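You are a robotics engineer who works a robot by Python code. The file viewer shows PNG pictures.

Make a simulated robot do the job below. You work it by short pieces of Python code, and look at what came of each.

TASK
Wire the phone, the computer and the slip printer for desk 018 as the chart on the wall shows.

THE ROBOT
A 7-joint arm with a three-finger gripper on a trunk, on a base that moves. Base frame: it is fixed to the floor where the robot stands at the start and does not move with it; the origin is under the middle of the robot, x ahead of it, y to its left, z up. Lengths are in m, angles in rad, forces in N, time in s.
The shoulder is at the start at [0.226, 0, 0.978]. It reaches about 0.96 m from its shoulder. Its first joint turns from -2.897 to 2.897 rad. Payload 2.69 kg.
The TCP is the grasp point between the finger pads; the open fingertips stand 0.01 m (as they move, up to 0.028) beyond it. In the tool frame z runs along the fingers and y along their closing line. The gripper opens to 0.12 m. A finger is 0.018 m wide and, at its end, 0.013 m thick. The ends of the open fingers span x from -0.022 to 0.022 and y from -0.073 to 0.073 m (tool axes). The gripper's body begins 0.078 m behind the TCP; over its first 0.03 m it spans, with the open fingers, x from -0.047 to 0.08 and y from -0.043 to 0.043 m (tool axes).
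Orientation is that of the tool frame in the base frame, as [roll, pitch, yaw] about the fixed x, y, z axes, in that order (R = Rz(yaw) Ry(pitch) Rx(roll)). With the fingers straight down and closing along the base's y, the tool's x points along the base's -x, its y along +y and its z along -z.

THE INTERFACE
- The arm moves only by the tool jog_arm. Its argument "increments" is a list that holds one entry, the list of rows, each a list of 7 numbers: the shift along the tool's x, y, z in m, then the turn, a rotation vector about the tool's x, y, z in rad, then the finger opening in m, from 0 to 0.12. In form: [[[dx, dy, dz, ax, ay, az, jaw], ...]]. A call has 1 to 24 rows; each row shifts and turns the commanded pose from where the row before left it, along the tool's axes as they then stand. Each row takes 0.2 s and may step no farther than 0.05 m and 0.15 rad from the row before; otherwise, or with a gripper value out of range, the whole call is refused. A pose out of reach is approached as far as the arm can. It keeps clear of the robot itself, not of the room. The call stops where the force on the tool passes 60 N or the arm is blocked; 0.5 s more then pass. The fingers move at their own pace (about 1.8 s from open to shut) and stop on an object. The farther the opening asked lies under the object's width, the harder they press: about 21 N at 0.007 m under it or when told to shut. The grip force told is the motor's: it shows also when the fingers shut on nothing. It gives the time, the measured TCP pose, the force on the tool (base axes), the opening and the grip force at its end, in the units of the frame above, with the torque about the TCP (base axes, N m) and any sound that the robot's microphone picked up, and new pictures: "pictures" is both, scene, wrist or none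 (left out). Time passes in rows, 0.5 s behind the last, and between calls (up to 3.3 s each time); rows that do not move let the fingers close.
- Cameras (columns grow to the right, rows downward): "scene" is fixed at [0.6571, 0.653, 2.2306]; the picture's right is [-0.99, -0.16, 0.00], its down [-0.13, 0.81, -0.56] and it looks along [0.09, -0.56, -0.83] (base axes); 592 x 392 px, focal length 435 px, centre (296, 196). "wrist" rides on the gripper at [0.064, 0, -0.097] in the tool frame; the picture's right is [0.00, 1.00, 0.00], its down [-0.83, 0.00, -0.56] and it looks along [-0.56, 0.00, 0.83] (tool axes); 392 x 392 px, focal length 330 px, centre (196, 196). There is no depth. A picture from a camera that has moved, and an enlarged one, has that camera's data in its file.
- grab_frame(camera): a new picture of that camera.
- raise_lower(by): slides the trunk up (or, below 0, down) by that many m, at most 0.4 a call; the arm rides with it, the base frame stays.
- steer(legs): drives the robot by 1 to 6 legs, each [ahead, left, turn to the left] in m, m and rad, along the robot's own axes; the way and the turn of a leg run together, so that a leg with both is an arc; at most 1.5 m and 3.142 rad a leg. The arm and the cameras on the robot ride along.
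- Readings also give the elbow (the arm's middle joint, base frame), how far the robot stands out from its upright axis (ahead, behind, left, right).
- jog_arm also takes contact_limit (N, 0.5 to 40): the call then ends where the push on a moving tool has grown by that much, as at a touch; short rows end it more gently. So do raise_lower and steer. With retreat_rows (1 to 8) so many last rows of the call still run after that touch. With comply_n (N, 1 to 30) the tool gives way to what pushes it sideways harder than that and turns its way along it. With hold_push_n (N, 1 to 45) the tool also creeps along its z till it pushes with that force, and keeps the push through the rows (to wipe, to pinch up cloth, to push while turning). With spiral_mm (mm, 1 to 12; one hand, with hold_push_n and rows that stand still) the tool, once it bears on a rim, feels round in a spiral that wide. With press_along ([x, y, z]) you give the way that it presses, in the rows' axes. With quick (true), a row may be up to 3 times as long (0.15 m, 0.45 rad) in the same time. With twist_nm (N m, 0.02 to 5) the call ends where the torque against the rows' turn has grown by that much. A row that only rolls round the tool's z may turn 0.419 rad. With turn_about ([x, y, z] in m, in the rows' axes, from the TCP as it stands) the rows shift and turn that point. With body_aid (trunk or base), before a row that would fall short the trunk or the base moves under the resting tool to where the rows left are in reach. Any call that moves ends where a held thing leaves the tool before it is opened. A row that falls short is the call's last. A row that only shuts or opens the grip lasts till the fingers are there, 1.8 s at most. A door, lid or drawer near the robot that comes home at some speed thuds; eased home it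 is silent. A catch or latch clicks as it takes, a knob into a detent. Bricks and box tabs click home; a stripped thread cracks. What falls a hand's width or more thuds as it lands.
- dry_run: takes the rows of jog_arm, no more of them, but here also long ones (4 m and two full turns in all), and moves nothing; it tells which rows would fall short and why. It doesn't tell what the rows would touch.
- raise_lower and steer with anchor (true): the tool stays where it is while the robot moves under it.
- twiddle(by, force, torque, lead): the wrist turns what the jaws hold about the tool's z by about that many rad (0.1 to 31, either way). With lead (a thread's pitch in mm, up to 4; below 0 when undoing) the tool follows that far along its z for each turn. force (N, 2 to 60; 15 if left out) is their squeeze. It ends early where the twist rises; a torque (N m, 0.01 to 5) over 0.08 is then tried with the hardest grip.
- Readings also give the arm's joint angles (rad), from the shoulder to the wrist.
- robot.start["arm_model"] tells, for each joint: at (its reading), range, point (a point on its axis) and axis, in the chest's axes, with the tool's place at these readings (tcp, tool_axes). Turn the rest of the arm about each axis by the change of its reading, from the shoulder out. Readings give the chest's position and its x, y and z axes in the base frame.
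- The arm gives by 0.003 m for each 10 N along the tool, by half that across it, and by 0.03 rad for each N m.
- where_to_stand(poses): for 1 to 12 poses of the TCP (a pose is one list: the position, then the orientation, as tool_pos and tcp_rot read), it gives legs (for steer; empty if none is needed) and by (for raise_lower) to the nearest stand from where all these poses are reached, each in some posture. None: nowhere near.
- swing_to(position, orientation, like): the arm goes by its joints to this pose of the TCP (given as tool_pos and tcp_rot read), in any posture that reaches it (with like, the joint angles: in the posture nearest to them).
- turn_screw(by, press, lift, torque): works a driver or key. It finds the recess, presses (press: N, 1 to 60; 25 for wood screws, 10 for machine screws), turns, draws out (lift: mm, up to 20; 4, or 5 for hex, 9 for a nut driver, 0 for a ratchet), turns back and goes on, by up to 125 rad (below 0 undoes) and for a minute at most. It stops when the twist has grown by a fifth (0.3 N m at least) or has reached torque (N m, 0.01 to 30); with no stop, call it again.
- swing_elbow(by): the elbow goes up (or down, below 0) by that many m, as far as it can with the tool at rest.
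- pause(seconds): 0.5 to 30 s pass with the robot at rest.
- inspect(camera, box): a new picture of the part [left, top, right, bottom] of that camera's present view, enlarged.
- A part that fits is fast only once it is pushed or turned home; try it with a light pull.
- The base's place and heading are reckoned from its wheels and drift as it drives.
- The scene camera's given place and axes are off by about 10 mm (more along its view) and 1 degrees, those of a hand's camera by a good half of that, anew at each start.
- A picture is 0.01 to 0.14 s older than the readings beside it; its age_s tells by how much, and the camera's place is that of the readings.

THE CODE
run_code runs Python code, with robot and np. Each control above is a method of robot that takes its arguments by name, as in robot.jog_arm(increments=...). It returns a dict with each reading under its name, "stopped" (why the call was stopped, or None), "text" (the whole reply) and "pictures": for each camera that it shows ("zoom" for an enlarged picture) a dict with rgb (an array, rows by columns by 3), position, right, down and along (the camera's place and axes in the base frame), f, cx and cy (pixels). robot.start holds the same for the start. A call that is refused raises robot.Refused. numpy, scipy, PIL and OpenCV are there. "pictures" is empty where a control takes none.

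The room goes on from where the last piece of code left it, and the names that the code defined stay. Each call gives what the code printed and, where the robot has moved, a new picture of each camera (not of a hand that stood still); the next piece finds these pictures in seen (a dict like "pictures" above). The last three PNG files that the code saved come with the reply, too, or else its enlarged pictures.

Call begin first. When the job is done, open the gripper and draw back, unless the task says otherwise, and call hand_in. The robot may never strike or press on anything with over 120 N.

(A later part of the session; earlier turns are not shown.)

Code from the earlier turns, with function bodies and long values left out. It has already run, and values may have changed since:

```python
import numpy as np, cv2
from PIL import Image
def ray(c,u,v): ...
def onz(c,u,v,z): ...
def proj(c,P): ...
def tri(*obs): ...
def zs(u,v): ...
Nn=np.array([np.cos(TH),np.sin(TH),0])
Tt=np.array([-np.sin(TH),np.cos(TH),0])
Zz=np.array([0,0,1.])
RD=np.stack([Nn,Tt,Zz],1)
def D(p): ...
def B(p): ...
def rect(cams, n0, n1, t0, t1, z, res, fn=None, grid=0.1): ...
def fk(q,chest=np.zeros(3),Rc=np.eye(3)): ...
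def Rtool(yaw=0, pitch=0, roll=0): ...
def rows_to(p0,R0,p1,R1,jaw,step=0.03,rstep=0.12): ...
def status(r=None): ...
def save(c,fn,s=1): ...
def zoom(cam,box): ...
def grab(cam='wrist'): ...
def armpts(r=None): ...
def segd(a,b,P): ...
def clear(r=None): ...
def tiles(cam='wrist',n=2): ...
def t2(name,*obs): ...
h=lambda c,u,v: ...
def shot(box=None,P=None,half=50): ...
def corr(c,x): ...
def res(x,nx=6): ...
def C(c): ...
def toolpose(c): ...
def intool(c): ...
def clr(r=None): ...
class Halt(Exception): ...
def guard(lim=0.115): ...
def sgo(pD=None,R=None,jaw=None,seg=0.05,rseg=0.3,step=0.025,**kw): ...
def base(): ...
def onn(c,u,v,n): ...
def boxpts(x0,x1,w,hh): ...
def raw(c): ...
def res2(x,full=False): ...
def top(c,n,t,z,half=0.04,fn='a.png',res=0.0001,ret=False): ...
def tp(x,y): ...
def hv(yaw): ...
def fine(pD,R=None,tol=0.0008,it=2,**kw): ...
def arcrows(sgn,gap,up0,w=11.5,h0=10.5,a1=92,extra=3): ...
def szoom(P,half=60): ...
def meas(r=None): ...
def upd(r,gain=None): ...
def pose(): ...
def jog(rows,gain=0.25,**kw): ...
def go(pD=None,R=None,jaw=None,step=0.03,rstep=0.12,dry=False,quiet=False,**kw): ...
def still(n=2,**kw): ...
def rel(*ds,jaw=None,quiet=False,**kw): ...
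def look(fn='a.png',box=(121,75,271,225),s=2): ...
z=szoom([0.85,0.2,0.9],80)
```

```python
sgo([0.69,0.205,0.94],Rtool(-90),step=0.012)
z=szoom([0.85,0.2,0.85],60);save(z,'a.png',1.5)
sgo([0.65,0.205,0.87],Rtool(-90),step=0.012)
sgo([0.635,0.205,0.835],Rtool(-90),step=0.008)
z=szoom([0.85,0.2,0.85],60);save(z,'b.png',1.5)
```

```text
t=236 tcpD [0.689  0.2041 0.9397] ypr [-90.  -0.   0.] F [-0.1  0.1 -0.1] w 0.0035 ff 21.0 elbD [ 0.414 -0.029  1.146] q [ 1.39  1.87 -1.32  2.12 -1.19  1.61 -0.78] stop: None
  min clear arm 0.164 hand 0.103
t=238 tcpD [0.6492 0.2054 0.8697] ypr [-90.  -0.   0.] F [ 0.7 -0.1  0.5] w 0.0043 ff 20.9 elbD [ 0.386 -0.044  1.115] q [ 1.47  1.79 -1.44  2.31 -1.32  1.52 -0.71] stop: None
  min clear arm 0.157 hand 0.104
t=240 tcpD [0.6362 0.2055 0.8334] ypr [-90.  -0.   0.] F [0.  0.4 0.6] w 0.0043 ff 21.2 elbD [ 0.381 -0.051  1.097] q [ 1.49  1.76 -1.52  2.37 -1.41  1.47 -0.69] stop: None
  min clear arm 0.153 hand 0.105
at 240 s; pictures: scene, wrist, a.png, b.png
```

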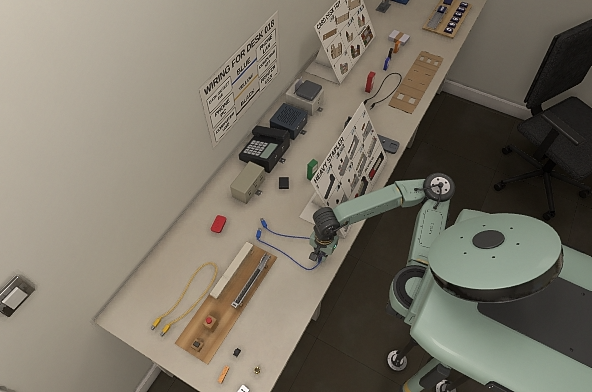

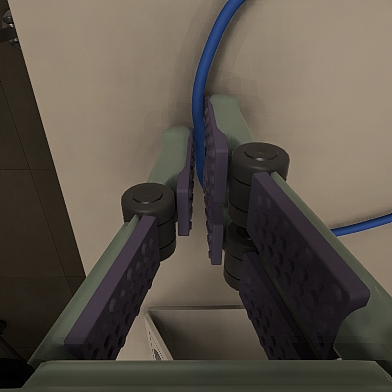

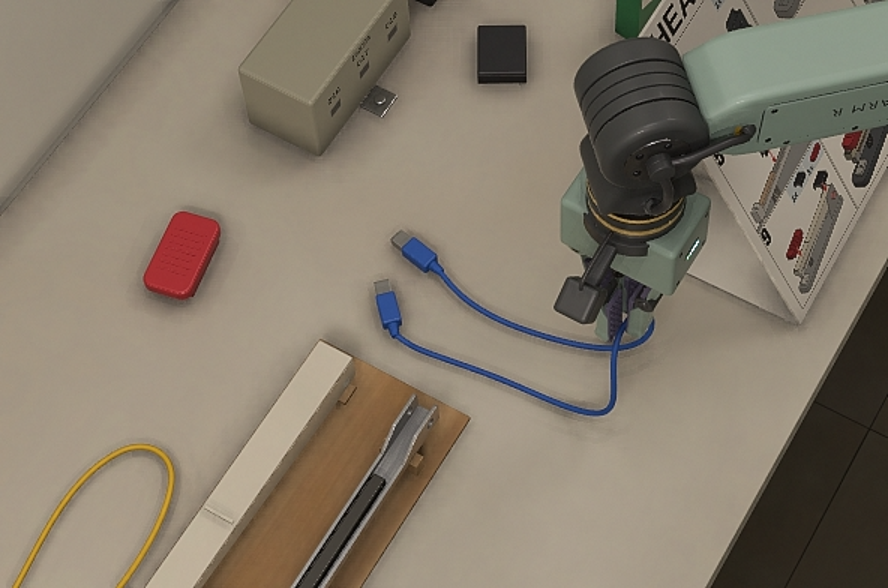

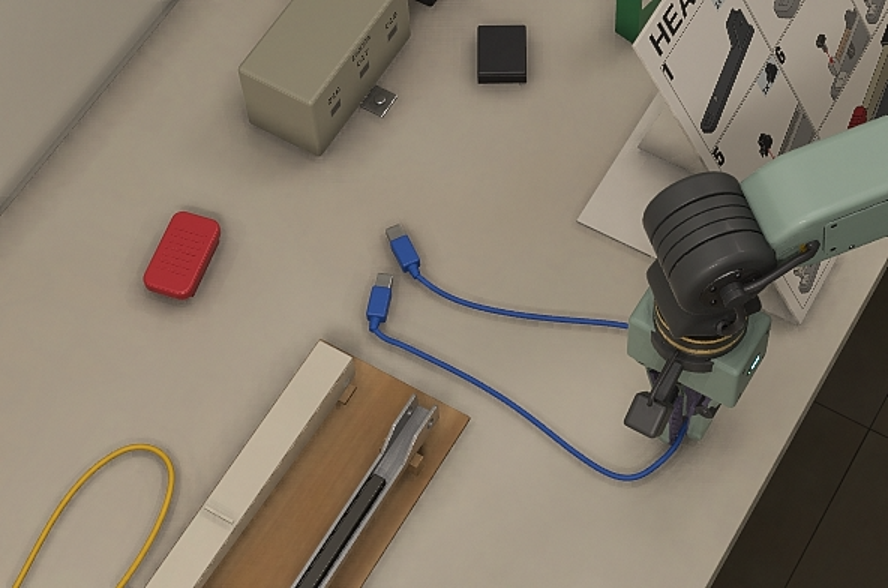

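```python
rel((0,0,2))
rel((0,0,0),jaw=0.022);still(2)
sgo([0.64,0.21,0.90],Rtool(-90),step=0.012)
sgo([0.85,0.22,0.93],Rtool(-60),jaw=0.07)
sgo([0.90,0.205,0.90],Rtool(-50));still(2)
c=C(grab());save(c,'b.png',2)
top(c,0.92,0.20,0.812,half=0.06,res=0.00015)
```

```text
t=242 tcpD [0.6374 0.2061 0.8306] ypr [-90.  -0.   0.] F [0.1 0.  0.3] w 0.0043 ff 21.4 elbD [ 0.379 -0.05   1.096] q [ 1.49  1.75 -1.53  2.37 -1.41  1.47 -0.69] stop: None
t=242 tcpD [0.6373 0.2061 0.8308] ypr [-90.  -0.   0.] F [-1.1  0.   0.7] w 0.0214 ff 0.3 elbD [ 0.384 -0.05   1.099] q [ 1.49  1.75 -1.53  2.37 -1.41  1.47 -0.69] stop: None
t=245 tcpD [0.6405 0.2093 0.9011] ypr [-90.1  -0.    0. ] F [-0.3  0.4  0.2] w 0.0214 ff 0.1 elbD [ 0.381 -0.044  1.131] q [ 1.49  1.83 -1.35  2.32 -1.23  1.56 -0.7 ] stop: None
  min clear arm 0.152 hand 0.105
t=252 tcpD [0.8505 0.2205 0.9309] ypr [-59.6  -0.1  -0. ] F [-0.3 -1.  -1. ] w 0.07 ff 0.1 elbD [0.524 0.079 1.224] q [ 0.94  2.16 -1.83  1.57 -0.97  1.36 -1.61] stop: None
  min clear arm 0.113 hand 0.113
t=255 tcpD [0.9013 0.2055 0.8992] ypr [-49.6  -0.4  -0.1] F [ 1.  -0.5 -0.2] w 0.07 ff 0.1 elbD [0.561 0.102 1.202] q [ 0.79  2.12 -2.01  1.36 -0.92  1.32 -1.9 ] stop: None
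  min clear arm 0.111 hand 0.148
at 255 s; pictures: scene, wrist, b.png, a.png
```

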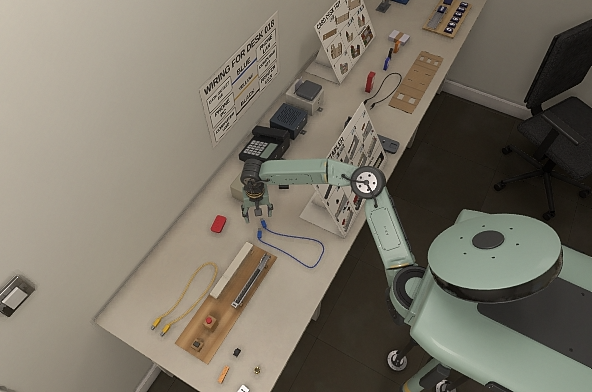

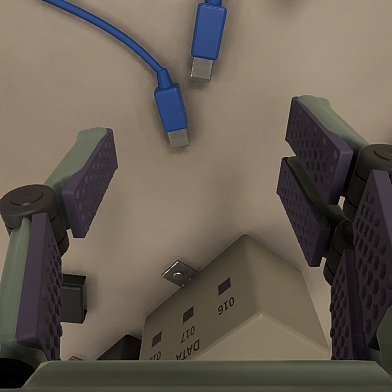

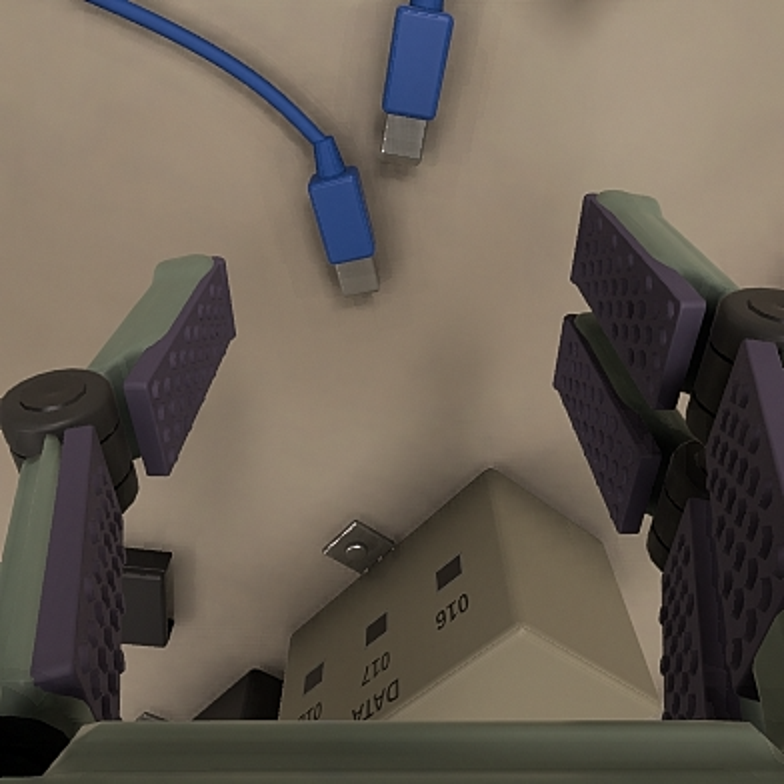

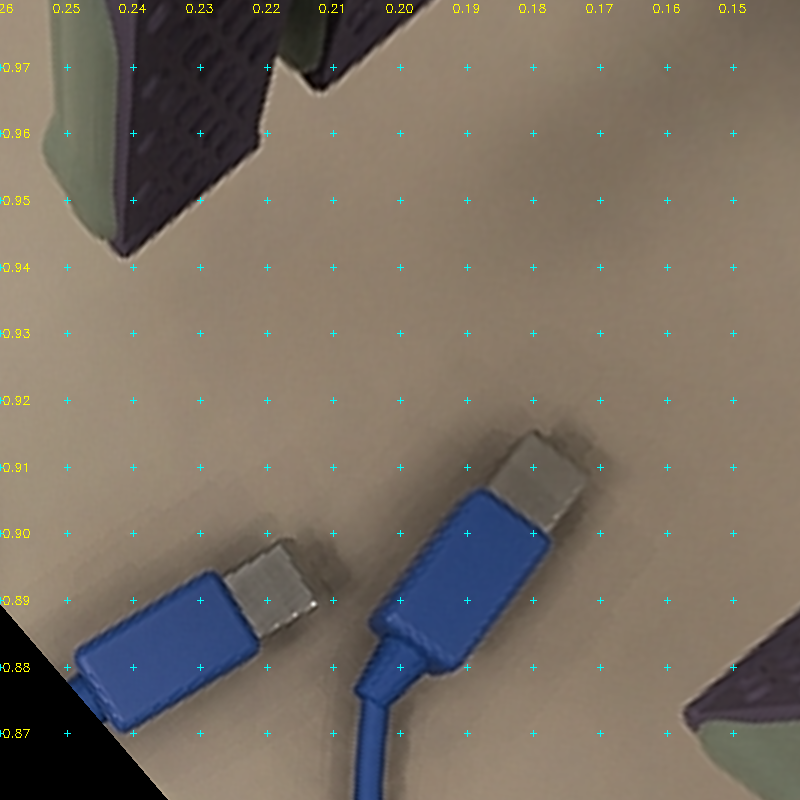

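```python
sgo([0.88,0.25,1.0],Rtool(-50))
sgo([0.75,0.46,1.05],Rtool(-50))
upd(robot.swing_elbow(by=0.1));status();clear();print(base())
r=upd(robot.steer(legs=[[0.0,-0.27,0]]));status();clear();print(base())
r=upd(robot.steer(legs=[[0.155,0,0]]));status();clear();print(base());print(r['text'])
```

```text
t=258 tcpD [0.8816 0.2506 1.0014] ypr [-49.8   0.1  -0. ] F [-0.  -0.2 -0.1] w 0.07 ff 0.0 elbD [0.558 0.091 1.192] q [ 0.83  2.03 -1.58  1.36 -1.12  1.66 -1.71] stop: None
  min clear arm 0.112 hand 0.173
t=262 tcpD [0.7492 0.4593 1.0495] ypr [-49.9  -0.1   0.3] F [ 0.9 -0.  -0.4] w 0.07 ff 0.0 elbD [0.593 0.144 1.198] q [ 0.62  2.03 -1.28  1.7  -1.07  1.76 -1.07] stop: None
  min clear arm 0.164 hand 0.191
t=262 tcpD [0.7491 0.4596 1.0494] ypr [-49.8  -0.1   0.1] F [-0.2 -0.5  0.2] w 0.07 ff 0.0 elbD [0.571 0.148 1.235] q [ 0.66  2.15 -1.38  1.7  -0.96  1.66 -1.14] stop: None
axis-to-sign: upper 0.256 fore 0.255 hand 0.359 cam 0.435
[0.0874 0.2975 0.4903]
t=265 tcpD [0.7516 0.1904 1.051 ] ypr [-49.5  -0.2   0.1] F [ 0.1  0.5 -0.1] w 0.07 ff 0.0 elbD [ 0.575 -0.123  1.233] q [ 0.66  2.15 -1.38  1.7  -0.96  1.66 -1.14] stop: None
axis-to-sign: upper 0.249 fore 0.212 hand 0.091 cam 0.188
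[0.0948 0.0243 0.834 ]
t=267 tcpD [0.9073 0.1912 1.0502] ypr [-49.7  -0.2   0.1] F [ 0.6  0.1 -0.5] w 0.07 ff 0.1 elbD [ 0.73  -0.119  1.234] q [ 0.66  2.15 -1.38  1.7  -0.96  1.66 -1.14] stop: None
axis-to-sign: upper 0.149 fore 0.169 hand 0.171 cam 0.201
[0.2486 0.0264 0.8913]
t: 266.9
tool_pos: [0.9175, -0.1338, 1.0502]
tcp_rot: [3.14, -0.004, 1.921]
wrist_force: [0.6, -0.1, -0.5]
wrist_torque: [0.01, 0.0, 0.02]
width: 0.07
finger_force: 0.1
joint angles: [0.66, 2.154, -1.379, 1.696, -0.963, 1.656, -1.136]
elbow: [0.644, -0.3639, 1.2337]
trunk travel left (down, up): [-0.607, 0.006]
robot x, y, heading: [0.2424, -0.0611, -0.337]
stands out: [0.718, 0.306, 0.306, 0.306]
chest position: [0.3596, -0.1027, 1.03]
chest axes: [[0.9438, -0.3305, -0.0005], [0.3305, 0.9438, 0.0], [0.0004, -0.0002, 1.0]]
at 267 s; pictures: scene, wrist
```

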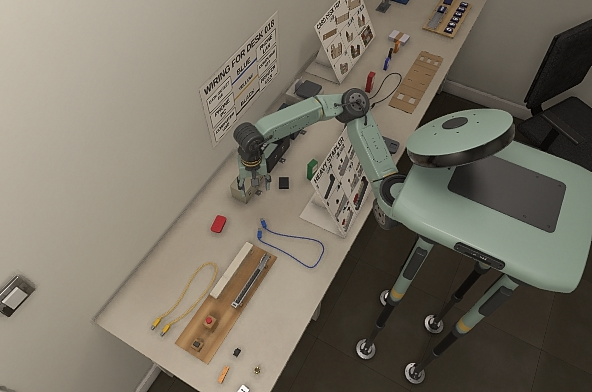

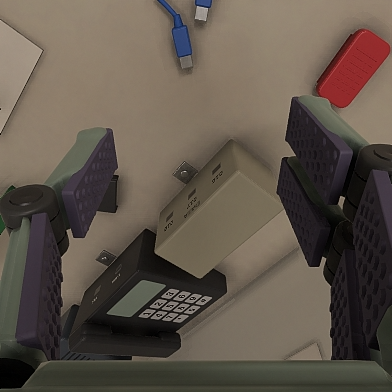

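```python
def face(c,n,t,z,ht=0.04,hz=0.02,res=0.0001,fn=None):
    # picture as seen from the front: left=+t, up=+z
    ts=np.arange(t+ht,t-ht,-res);zs_=np.arange(z+hz,z-hz,-res);T,Z=np.meshgrid(ts,zs_)
    P=n*Nn+T[...,None]*Tt+Z[...,None]*Zz;q=P-c['position'];w=q@c['along']
    u=(c['cx']+c['f']*(q@c['right'])/w).astype(np.float32);v=(c['cy']+c['f']*(q@c['down'])/w).astype(np.float32)
    o=cv2.remap(np.ascontiguousarray(c['rgb']).astype(np.uint8),u-0.5,v-0.5,cv2.INTER_CUBIC)
    o=np.clip((o/255.)**0.6*255,0,255).astype(np.uint8)
    for b in np.arange(np.ceil((t-ht)/0.01)*0.01,t+ht,0.01):
        x=int(round((t+ht-b)/res));cv2.putText(o,'%.2f'%b,(x-15,12),0,0.4,(255,255,0),1)
        for a in np.arange(np.ceil((z-hz)/0.01)*0.01,z+hz,0.01):
            y=int(round((z+hz-a)/res));cv2.drawMarker(o,(x,y),(0,255,255),cv2.MARKER_CROSS,5,1);cv2.putText(o,'%.2f'%a,(2,y+4),0,0.4,(255,255,0),1)
    if fn: Image.fromarray(o).save(fn)
    return o
def bright(c,fn,s=2,g=0.6):
    d=dict(c);d['rgb']=np.clip((np.asarray(c['rgb'])/255.)**g*255,0,255);save(d,fn,s)
sgo([0.95,0.037,0.96],Rtool(0));still(2)
O1=C(shot(P=[1.003,0.037,0.838],half=33))
sgo([0.945,0.037,0.88],Rtool(0));still(2)
O2=C(shot(P=[1.003,0.037,0.838],half=33))
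sgo([0.945,-0.078,0.885],Rtool(0));still(2)
L2=C(shot(P=[1.003,-0.078,0.838],half=33))
sgo([0.95,-0.078,0.96],Rtool(0));still(2)
L1=C(shot(P=[1.003,-0.078,0.838],half=33))
im=np.vstack([np.hstack([O1['rgb'],O2['rgb']]),np.hstack([L1['rgb'],L2['rgb']])])
bright({'rgb':im},'a.png',1)
```

```text
t=274 tcpD [0.9459 0.0366 0.9606] ypr [-0.3 -0.1 -0. ] F [ 0.4 -0.5  0. ] w 0.07 ff 0.1 elbD [ 0.671 -0.196  1.227] q [ 0.98  2.15 -1.59  1.8  -1.    1.43 -2.35] stop: None
  min clear arm 0.100 hand 0.104
t=278 tcpD [0.9449 0.0385 0.8794] ypr [ 0.4 -0.1 -0. ] F [-0.1  0.1 -0.1] w 0.07 ff 0.1 elbD [ 0.688 -0.191  1.223] q [ 0.93  2.15 -1.79  1.89 -1.05  1.22 -2.34] stop: None
  min clear arm 0.091 hand 0.106
t=282 tcpD [ 0.9439 -0.0791  0.8844] ypr [-0.2 -0.1  0.1] F [ 0.4 -0.2  0.2] w 0.07 ff 0.0 elbD [ 0.635 -0.25   1.2  ] q [ 1.17  2.09 -1.74  1.84 -1.1   1.3  -2.56] stop: None
  min clear arm 0.097 hand 0.125
t=285 tcpD [ 0.9513 -0.0772  0.961 ] ypr [ 0.2 -0.1  0. ] F [ 0.8  0.5 -0.1] w 0.07 ff 0.2 elbD [ 0.629 -0.244  1.208] q [ 1.18  2.09 -1.56  1.74 -1.06  1.49 -2.58] stop: None
  min clear arm 0.097 hand 0.108
at 286 s; pictures: scene, wrist, a.png
```

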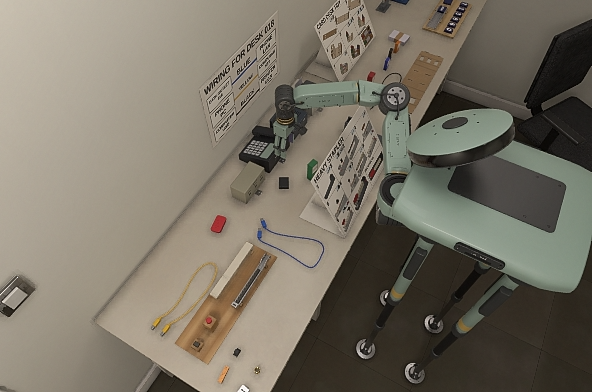

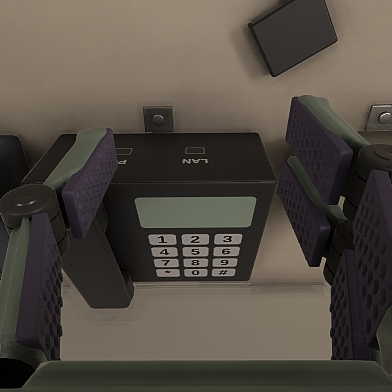

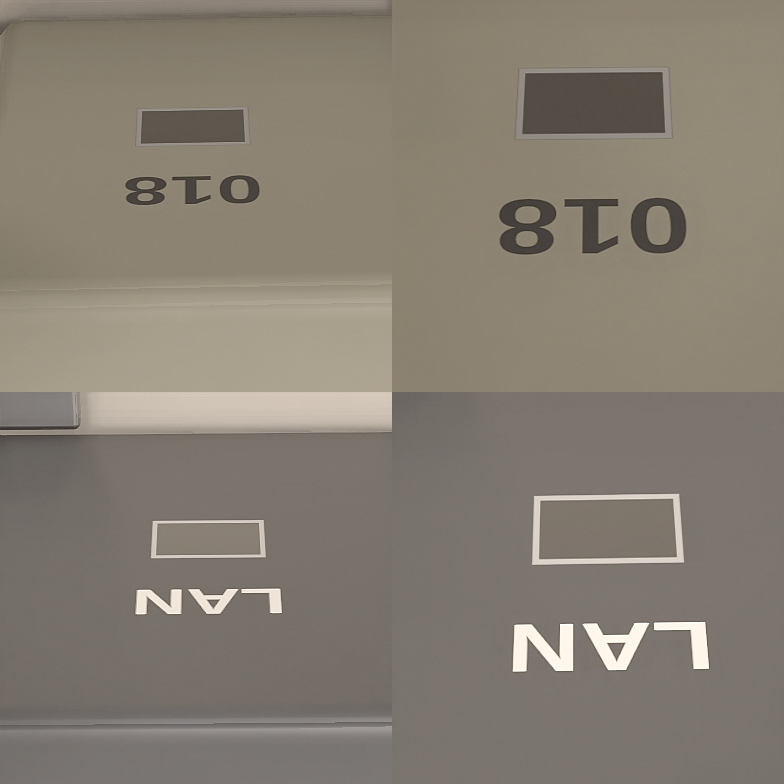

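```python
S018=t2('018',(O1,192.5,126.5),(O2,201.5,102.5))
SLAN=t2('LAN',(L1,208.5,146.5),(L2,215.5,136))
for c,uv in [(O1,(192.5,126.5)),(O2,(201.5,102.5)),(L1,(208.5,146.5)),(L2,(215.5,136))]: print(D(onz(c,*uv,0.838)))
print(D(onz(L1,90,43,0.8)),D(onz(L1,390,40,0.8)),D(onz(O1,40,22,0.8)),D(onz(O1,390,15,0.8)))
w=C(seen['wrist']);a=D(onz(w,65,134,0.8));b=D(onz(w,255,133,0.8));print(a,b,np.degrees(np.arctan2(-(b-a)[0],(b-a)[1])))
sgo([0.93,0.12,0.97],Rtool(-20))
sgo([0.87,0.22,0.92],Rtool(-50));still(2)
c=C(shot(P=[0.878,0.21,0.81],half=65))
top(c,0.878,0.21,0.811,half=0.05,res=0.000125)
```

```text
018 [0.9978 0.0351 0.8388] [ 4.3 -0.  -5.8  0. ]
LAN [ 1.0007 -0.0777  0.8395] [ 0.6 -0.  -0.7  0. ]
[0.9982 0.0346 0.838 ]
[0.9985 0.0357 0.838 ]
[ 1.0015 -0.0778  0.838 ]
[ 1.0019 -0.0776  0.838 ]
[ 1.0039 -0.0948  0.8   ] [ 1.003  -0.0518  0.8   ] [1.0007 0.0128 0.8   ] [0.9996 0.0628 0.8   ]
[ 1.0058 -0.1886  0.8   ] [ 1.0029 -0.0268  0.8   ] 1.0079556653078474
t=291 tcpD [0.9307 0.1207 0.9654] ypr [-20.1  -0.3   0.1] F [ 0.5  0.2 -0.4] w 0.07 ff 0.2 elbD [ 0.719 -0.171  1.206] q [ 0.82  2.07 -1.5   1.82 -1.06  1.51 -1.77] stop: None
  min clear arm 0.135 hand 0.095
t=296 tcpD [0.8699 0.2224 0.9215] ypr [-49.9  -0.    0. ] F [-0.3  0.3 -0.7] w 0.07 ff 0.1 elbD [ 0.747 -0.11   1.222] q [ 0.61  2.14 -1.6   1.96 -1.05  1.34 -0.97] stop: None
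  min clear arm 0.097 hand 0.105
at 296 s; pictures: scene, wrist, a.png
```

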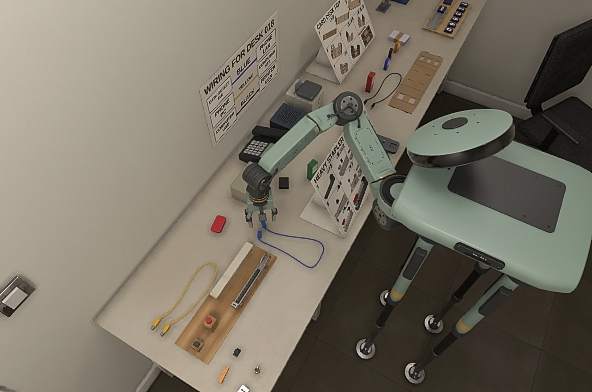

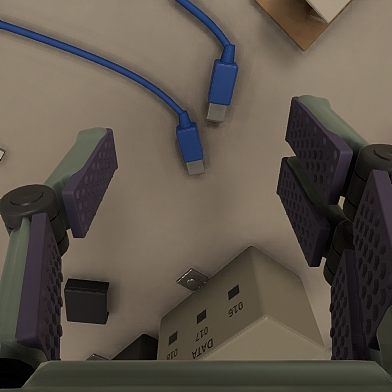

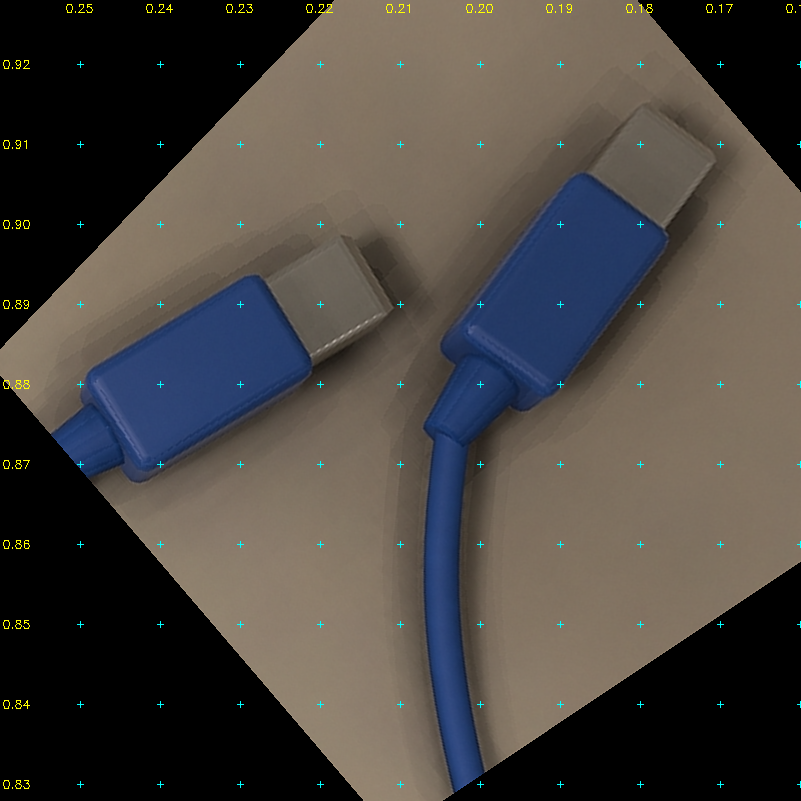

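```python
def approach(c,yaw,back,op=0.028,z=0.8297,side=0.0):
    f_,l_=hv(yaw);p=np.array([c[0],c[1],0])-f_*back+l_*side
    sgo(p+[0,0,0.865],Rtool(yaw),jaw=op);still(4)
    sgo(p+[0,0,0.845],Rtool(yaw),step=0.008)
    return p
def down(p,yaw,z=0.8297):
    r=go(p+[0,0,z],Rtool(yaw),step=0.004,contact_limit=4.0);clear();return r
p=approach((0.8927,0.1900),-39.5,-0.009,op=0.026)
look('a.png',(96,40,296,240));
```

```text
t=299 tcpD [0.8976 0.1829 0.8653] ypr [-39.4   0.1  -0.1] F [ 0.2 -0.2 -0.3] w 0.0266 ff 0.0 elbD [ 0.742 -0.118  1.221] q [ 0.64  2.15 -1.79  1.97 -1.08  1.18 -1.27] stop: None
  min clear arm 0.102 hand 0.159
t=302 tcpD [0.9016 0.1856 0.8444] ypr [-39.4   0.1  -0.1] F [ 0.5 -1.1  0.1] w 0.0266 ff 0.1 elbD [ 0.749 -0.111  1.218] q [ 0.6   2.14 -1.84  1.96 -1.1   1.14 -1.26] stop: None
  min clear arm 0.095 hand 0.160
at 302 s; pictures: scene, wrist, a.png
```

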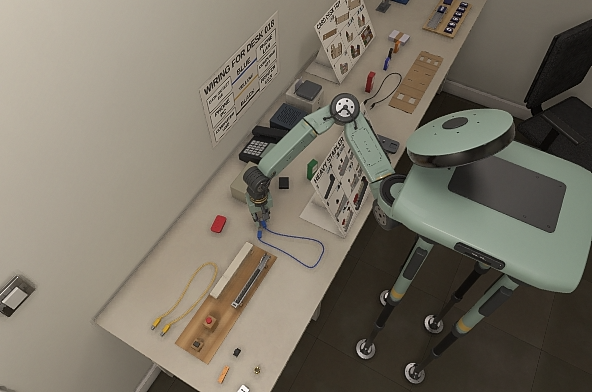

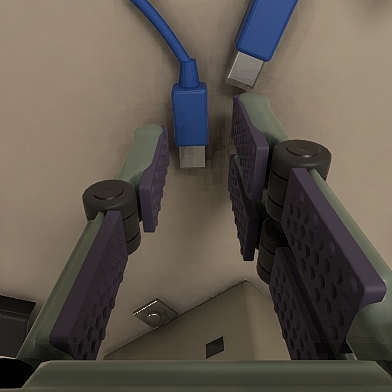

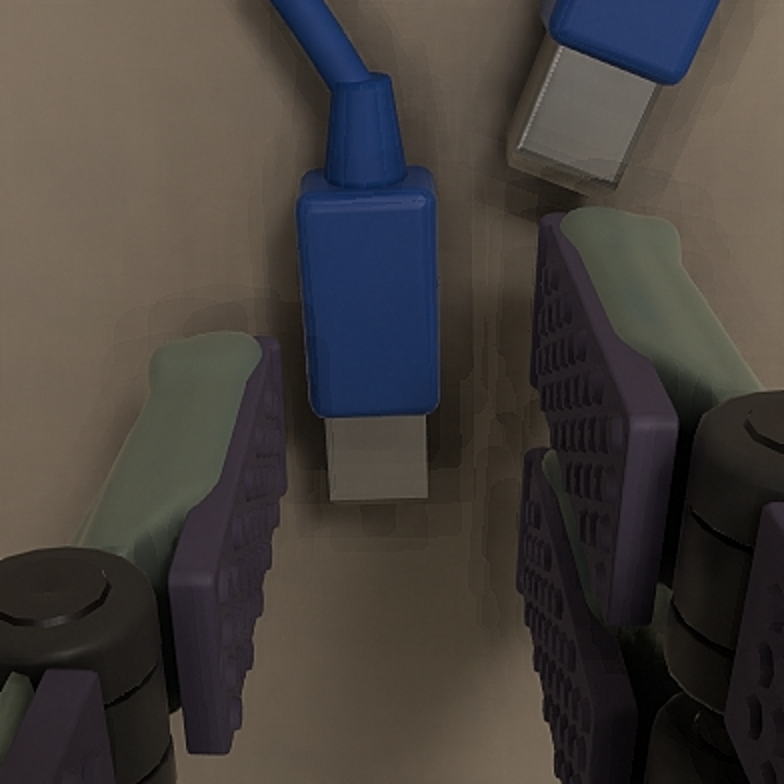

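```python
p=p-hv(-39.5)[1]*0.002
down(p,-39.5)
rel((0,0,0),jaw=0.005);still(2);status()
look('a.png',(96,40,296,240));
go(p+[0,0,0.845],Rtool(-39.5),step=0.008)
sgo([0.935,0.125,0.845],Rtool(-10),step=0.012)
go([0.935,0.125,0.8297],Rtool(-10),step=0.004,contact_limit=4.0);clear()
look('b.png',(96,40,296,240));
```

```text
t=303 tcpD [0.8991 0.1831 0.8354] ypr [-39.4  -0.    0.1] F [ 0.5 -0.3  0.6] w 0.0266 ff 0.0 elbD [ 0.754 -0.124  1.196] q [ 0.62  2.08 -1.81  1.98 -1.17  1.17 -1.22] stop: stopped in row 4: the force on the tool changed by as much as was asked; the commanded pose now lies on the row's line, as far along as the tool got
axis-to-sign: upper 0.115 fore 0.093 hand 0.160 cam 0.184
t=304 tcpD [0.899  0.1833 0.8356] ypr [-39.4  -0.    0. ] F [-0.8 -0.4  0.1] w 0.0154 ff 21.3 elbD [ 0.754 -0.124  1.196] q [ 0.62  2.08 -1.81  1.98 -1.17  1.17 -1.22] stop: None
t=304 tcpD [0.899  0.1833 0.8356] ypr [-39.4  -0.    0.1] F [ 0.4 -0.   0.4] w 0.0154 ff 20.7 elbD [ 0.754 -0.124  1.196] q [ 0.62  2.08 -1.81  1.98 -1.17  1.17 -1.22] stop: None
t=305 tcpD [0.8971 0.1836 0.8453] ypr [-39.9  -0.1   0.2] F [-0.1 -0.5 -0.2] w 0.0154 ff 20.6 elbD [ 0.758 -0.134  1.183] q [ 0.65  2.04 -1.75  1.98 -1.19  1.24 -1.2 ] stop: None
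t=310 tcpD [0.9333 0.1249 0.8438] ypr [-10.3  -0.2   0.4] F [-0.3  0.2 -0.1] w 0.0154 ff 20.8 elbD [ 0.729 -0.141  1.221] q [ 0.71  2.15 -1.88  1.91 -1.07  1.12 -1.96] stop: None
  min clear arm 0.079 hand 0.142
t=312 tcpD [0.9339 0.1252 0.8361] ypr [-9.7  0.1 -0. ] F [-0.2  0.3  0.6] w 0.0154 ff 20.7 elbD [ 0.737 -0.15   1.201] q [ 0.72  2.09 -1.85  1.92 -1.14  1.17 -1.92] stop: stopped in row 4: the force on the tool changed by as much as was asked; the commanded pose now lies on the row's line, as far along as the tool got
axis-to-sign: upper 0.125 fore 0.097 hand 0.173 cam 0.145
at 312 s; pictures: scene, wrist, a.png, b.png
```

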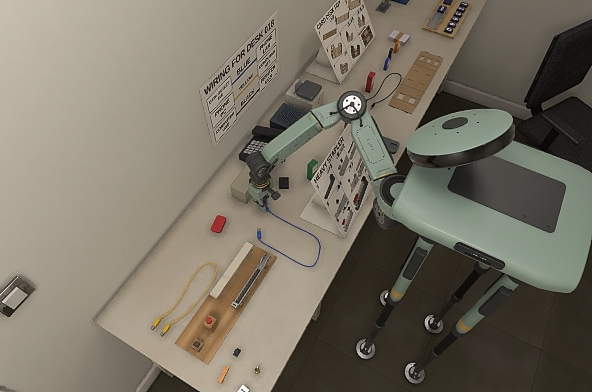

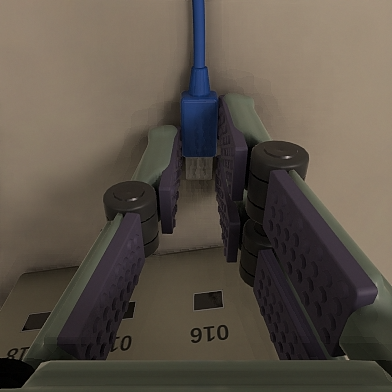

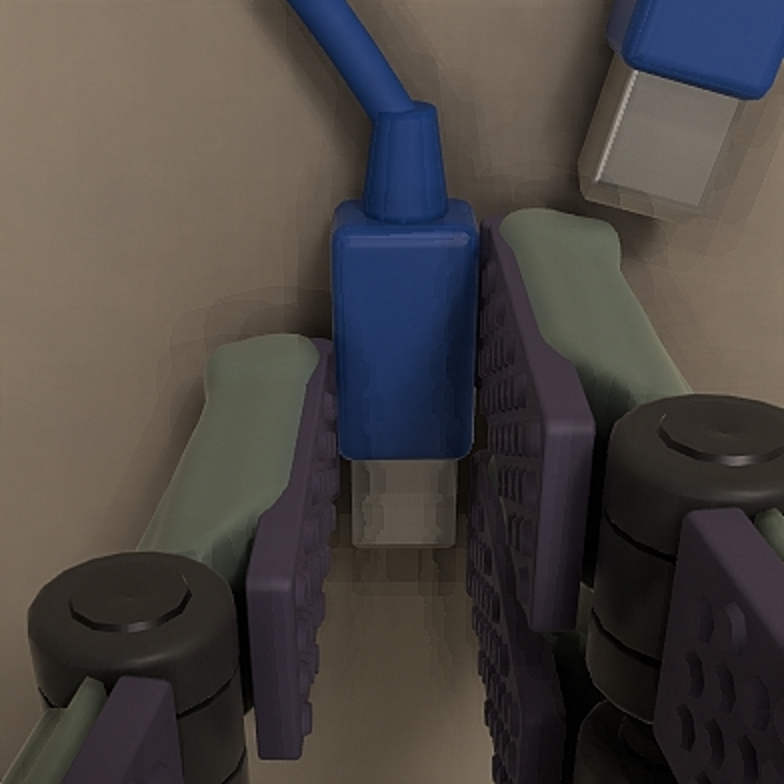

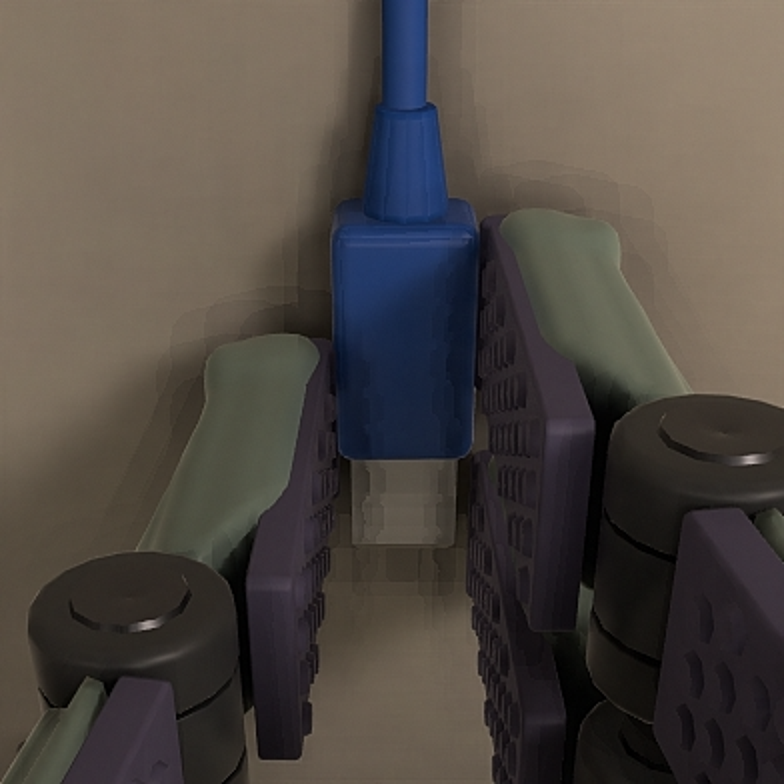

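```python
upd(robot.swing_elbow(by=0.1))
rel((0,0,0),jaw=0.026);still(1)
rel((10,0,-1),(9.5,0,0))
c=C(look('a.png',(96,40,296,240)))
top(c,0.925,0.125,0.811,half=0.035,fn='b.png');clear()
```

```text
t=313 tcpD [0.934  0.1252 0.8361] ypr [-9.7  0.1 -0. ] F [ 0.2 -0.   0.2] w 0.0262 ff 0.0 elbD [ 0.736 -0.137  1.219] q [ 0.69  2.15 -1.92  1.92 -1.08  1.1  -1.96] stop: None
t=314 tcpD [0.9152 0.1281 0.8375] ypr [-9.7  0.2 -0. ] F [0.9 0.4 0.5] w 0.0262 ff 0.0 elbD [ 0.732 -0.147  1.214] q [ 0.73  2.14 -1.86  1.98 -1.12  1.12 -1.89] stop: None
axis-to-sign: upper 0.138 fore 0.096 hand 0.155 cam 0.131
at 314 s; pictures: scene, wrist, a.png, b.png
```

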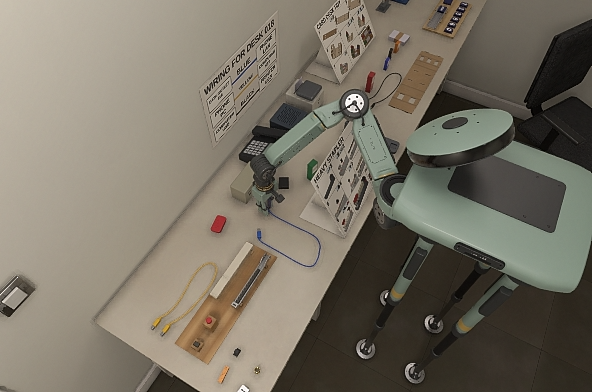

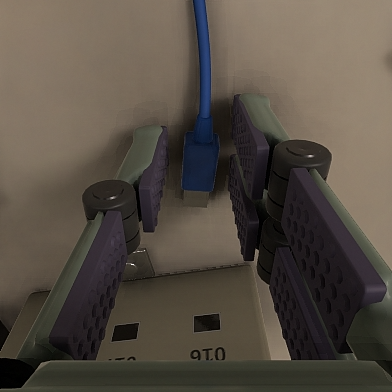

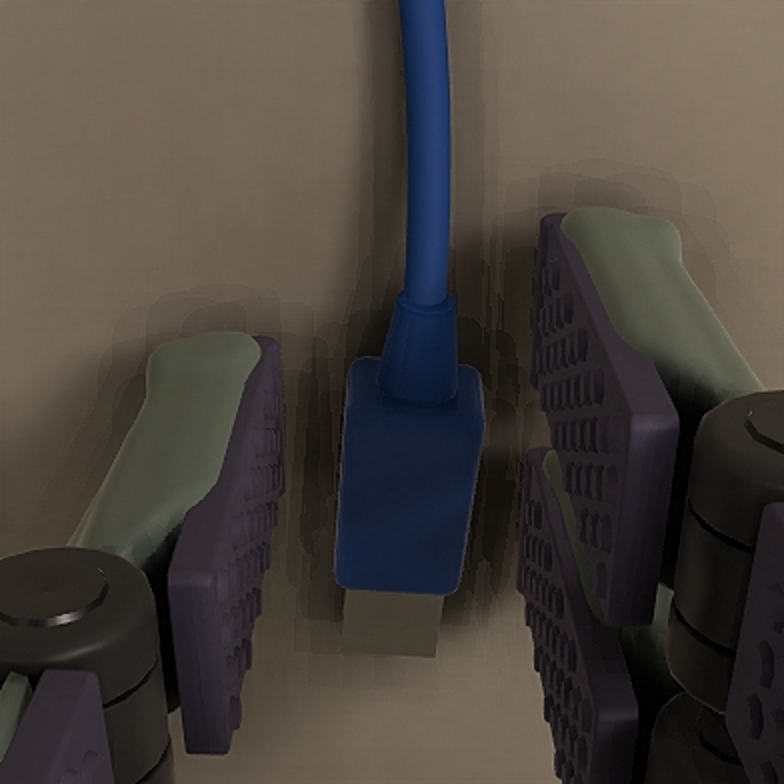

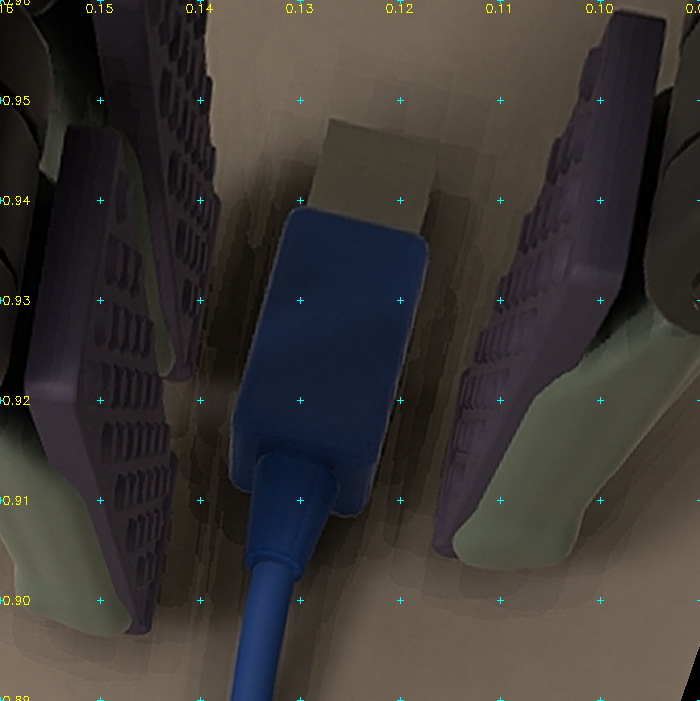

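```python
r=rel((0,0,2.5),(0,0,2.5),(0,0,2.2),contact_limit=4.0)
rel((0,0,0),jaw=0.004);still(3);status();clear()
G=look('a.png',(126,100,276,250));zg=D(pose()[0])[2];print(zg)
```

```text
t=315 tcpD [0.9148 0.1275 0.8297] ypr [-9.7  0.1 -0. ] F [-0.   0.1  0.1] w 0.0262 ff 0.1 elbD [ 0.734 -0.162  1.189] q [ 0.75  2.05 -1.81  1.98 -1.2   1.18 -1.86] stop: None
t=315 tcpD [0.9148 0.1276 0.8296] ypr [-9.7  0.1 -0. ] F [-0.6  0.1 -0.5] w 0.0157 ff 20.6 elbD [ 0.734 -0.162  1.189] q [ 0.75  2.05 -1.81  1.98 -1.2   1.18 -1.86] stop: None
t=316 tcpD [0.9148 0.1276 0.8296] ypr [-9.7  0.1 -0. ] F [-0.3 -0.2 -0.3] w 0.0157 ff 20.6 elbD [ 0.734 -0.162  1.189] q [ 0.75  2.05 -1.81  1.98 -1.2   1.18 -1.86] stop: None
axis-to-sign: upper 0.118 fore 0.085 hand 0.155 cam 0.133
0.8299702969788844
at 316 s; pictures: scene, wrist, a.png
```

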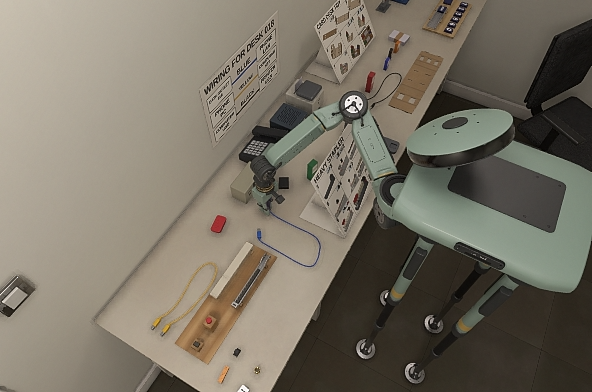

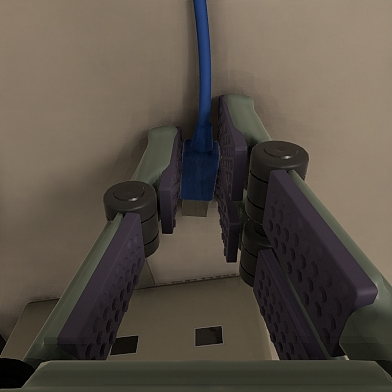

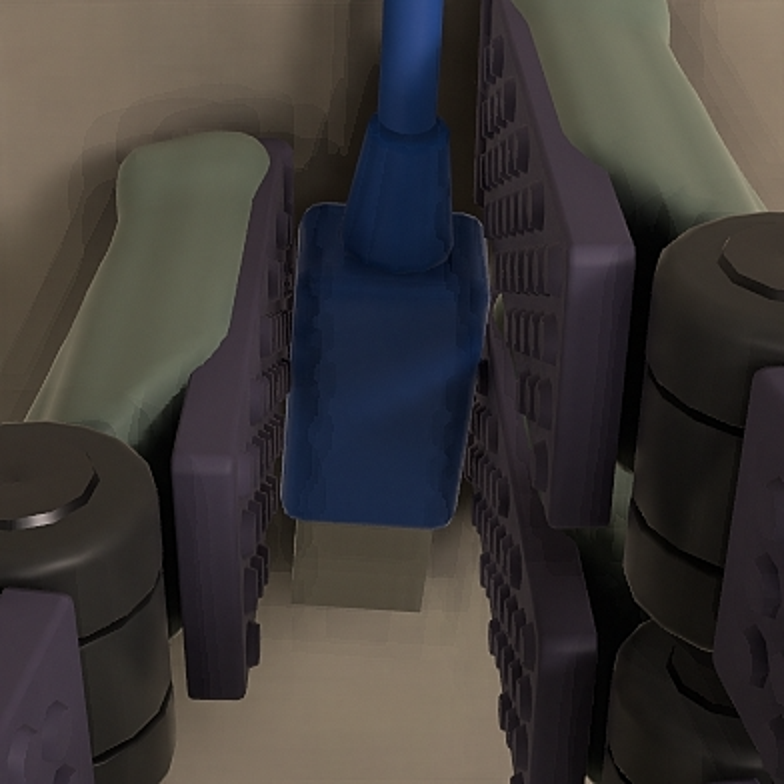

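```python
def ttop(c,z,x0=-0.045,x1=0.015,hy=0.02,res=0.00007,fn=None,g=0.6):
    # tool-frame plan; up = -x (nose), left = +y
    ct=intool(c);xs=np.arange(x0,x1,res);ys=np.arange(hy,-hy,-res);Y,X=np.meshgrid(ys,xs)
    P=np.stack([X,Y,np.full_like(X,z)],-1);q=P-ct['position'];w=q@ct['along']
    u=(ct['cx']+ct['f']*(q@ct['right'])/w).astype(np.float32);v=(ct['cy']+ct['f']*(q@ct['down'])/w).astype(np.float32)
    o=cv2.remap(np.ascontiguousarray(c['rgb']).astype(np.uint8),u-0.5,v-0.5,cv2.INTER_CUBIC)
    o=np.clip((o/255.)**g*255,0,255).astype(np.uint8)
    for a in np.arange(np.ceil(x0/0.005)*0.005,x1,0.005):
        y=int(round((a-x0)/res));cv2.putText(o,'%d'%round(a*1000),(2,y+4),0,0.4,(255,255,0),1)
        for b in np.arange(-hy,hy,0.005):
            x=int(round((hy-b)/res));cv2.drawMarker(o,(x,y),(0,255,255),cv2.MARKER_CROSS,5,1);cv2.putText(o,'%d'%round(b*1000),(x-8,12),0,0.4,(255,255,0),1)
    if fn: Image.fromarray(o).save(fn)
    return o
def tpt(c,u,v,z):
    p,d=ray(intool(c),u,v);return p+d*(z-p[2])/d[2]
sgo([0.915,0.125,0.865],Rtool(-5),step=0.01);still(2)
G=zoom('wrist',(156,135,244,223));bright(G,'b.png',2)
ttop(G,0.0188,fn='a.png');
```

```text
t=319 tcpD [0.9157 0.1246 0.8667] ypr [-5.1 -0.1  0.1] F [ 0.5 -0.5  0.7] w 0.0157 ff 20.9 elbD [ 0.719 -0.155  1.22 ] q [ 0.77  2.16 -1.79  1.96 -1.07  1.18 -2.01] stop: None
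  min clear arm 0.094 hand 0.113
at 319 s; pictures: scene, wrist, b.png, a.png
```

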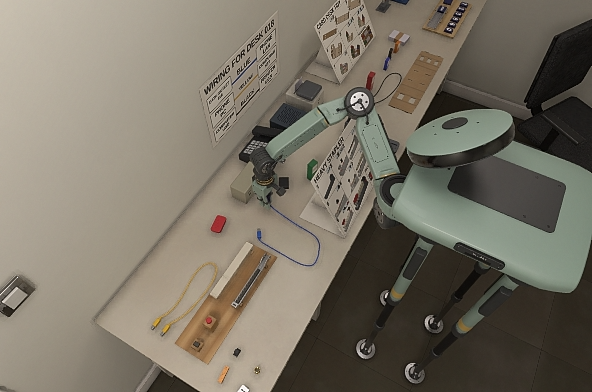

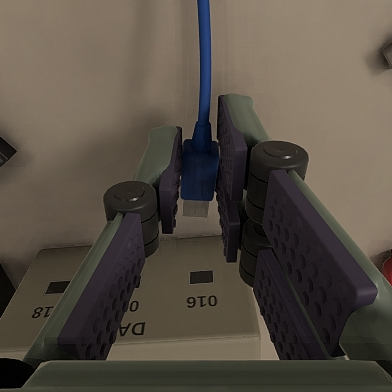

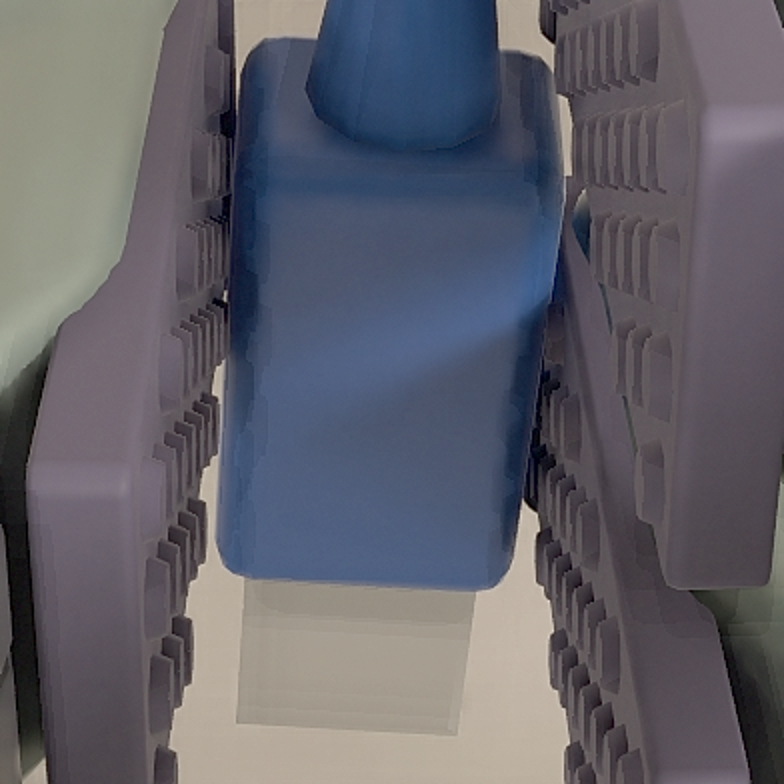

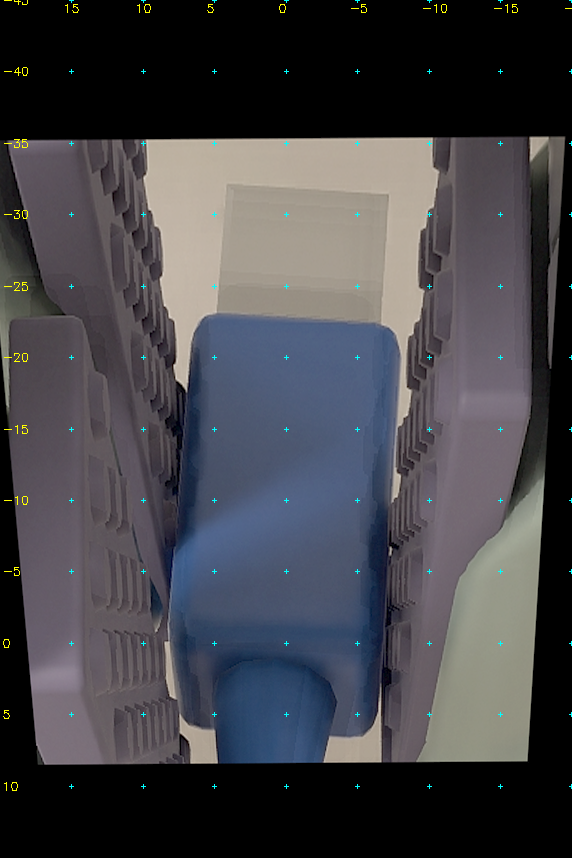

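```python
def inhand(c,a,b,zax,half=0.004,yaw=None,taper=0.0015):
    A=tpt(c,*a,zax-half);Bq=tpt(c,*b,zax-half)
    if A[1]>Bq[1]: A,Bq=Bq,A
    m=(A+Bq)/2;y=np.degrees(np.arctan2(Bq[0]-A[0],Bq[1]-A[1]))
    print('nose edge mid',m*1000,'width',np.linalg.norm(A-Bq)*1000,'yaw',y)
    if yaw is not None: y=yaw
    return np.array([m[0]-taper,m[1],zax]),y
TIP,YH=inhand(G,(237/2,722/2),(458/2,735/2),0.0242)
FY=1.0
def at(S,gap,dt=0,dz=0,pitch=0,roll=0):
    R=Rtool(FY-YH,pitch,roll);f_,l_=hv(FY)
    return np.array(S)-f_*gap+l_*dt+[0,0,dz]-RD.T@R@TIP,R
SLAN=np.array([1.0015,-0.0777,0.8385])
p,R=at(SLAN,0.012);print(p)
sgo([0.945,0.04,0.868],R,step=0.012)
sgo(p+[0,0,0.003],R,step=0.012);still(2)
z=szoom([0.87,0.08,0.82],60);save(z,'a.png',1.5)
V=zoom('wrist',(146,165,246,265));bright(V,'b.png',2)
```

```text
nose edge mid [-32.7844  -1.4641  20.2   ] width 11.499056417039526 yaw -3.8493330458487462
[ 0.9552 -0.0793  0.8627]
t=324 tcpD [0.9451 0.04   0.8671] ypr [ 5.  -0.   0.1] F [-0.  -1.1 -0.5] w 0.0157 ff 21.2 elbD [ 0.691 -0.187  1.222] q [ 0.91  2.16 -1.83  1.9  -1.05  1.18 -2.41] stop: None
  min clear arm 0.090 hand 0.114
t=330 tcpD [ 0.9549 -0.0816  0.8656] ypr [ 4.6 -0.   0. ] F [-0.3 -0.3 -0.3] w 0.0157 ff 20.6 elbD [ 0.646 -0.238  1.203] q [ 1.13  2.09 -1.81  1.82 -1.1   1.24 -2.66] stop: None
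  min clear arm 0.090 hand 0.135
at 330 s; pictures: scene, wrist, a.png, b.png
```

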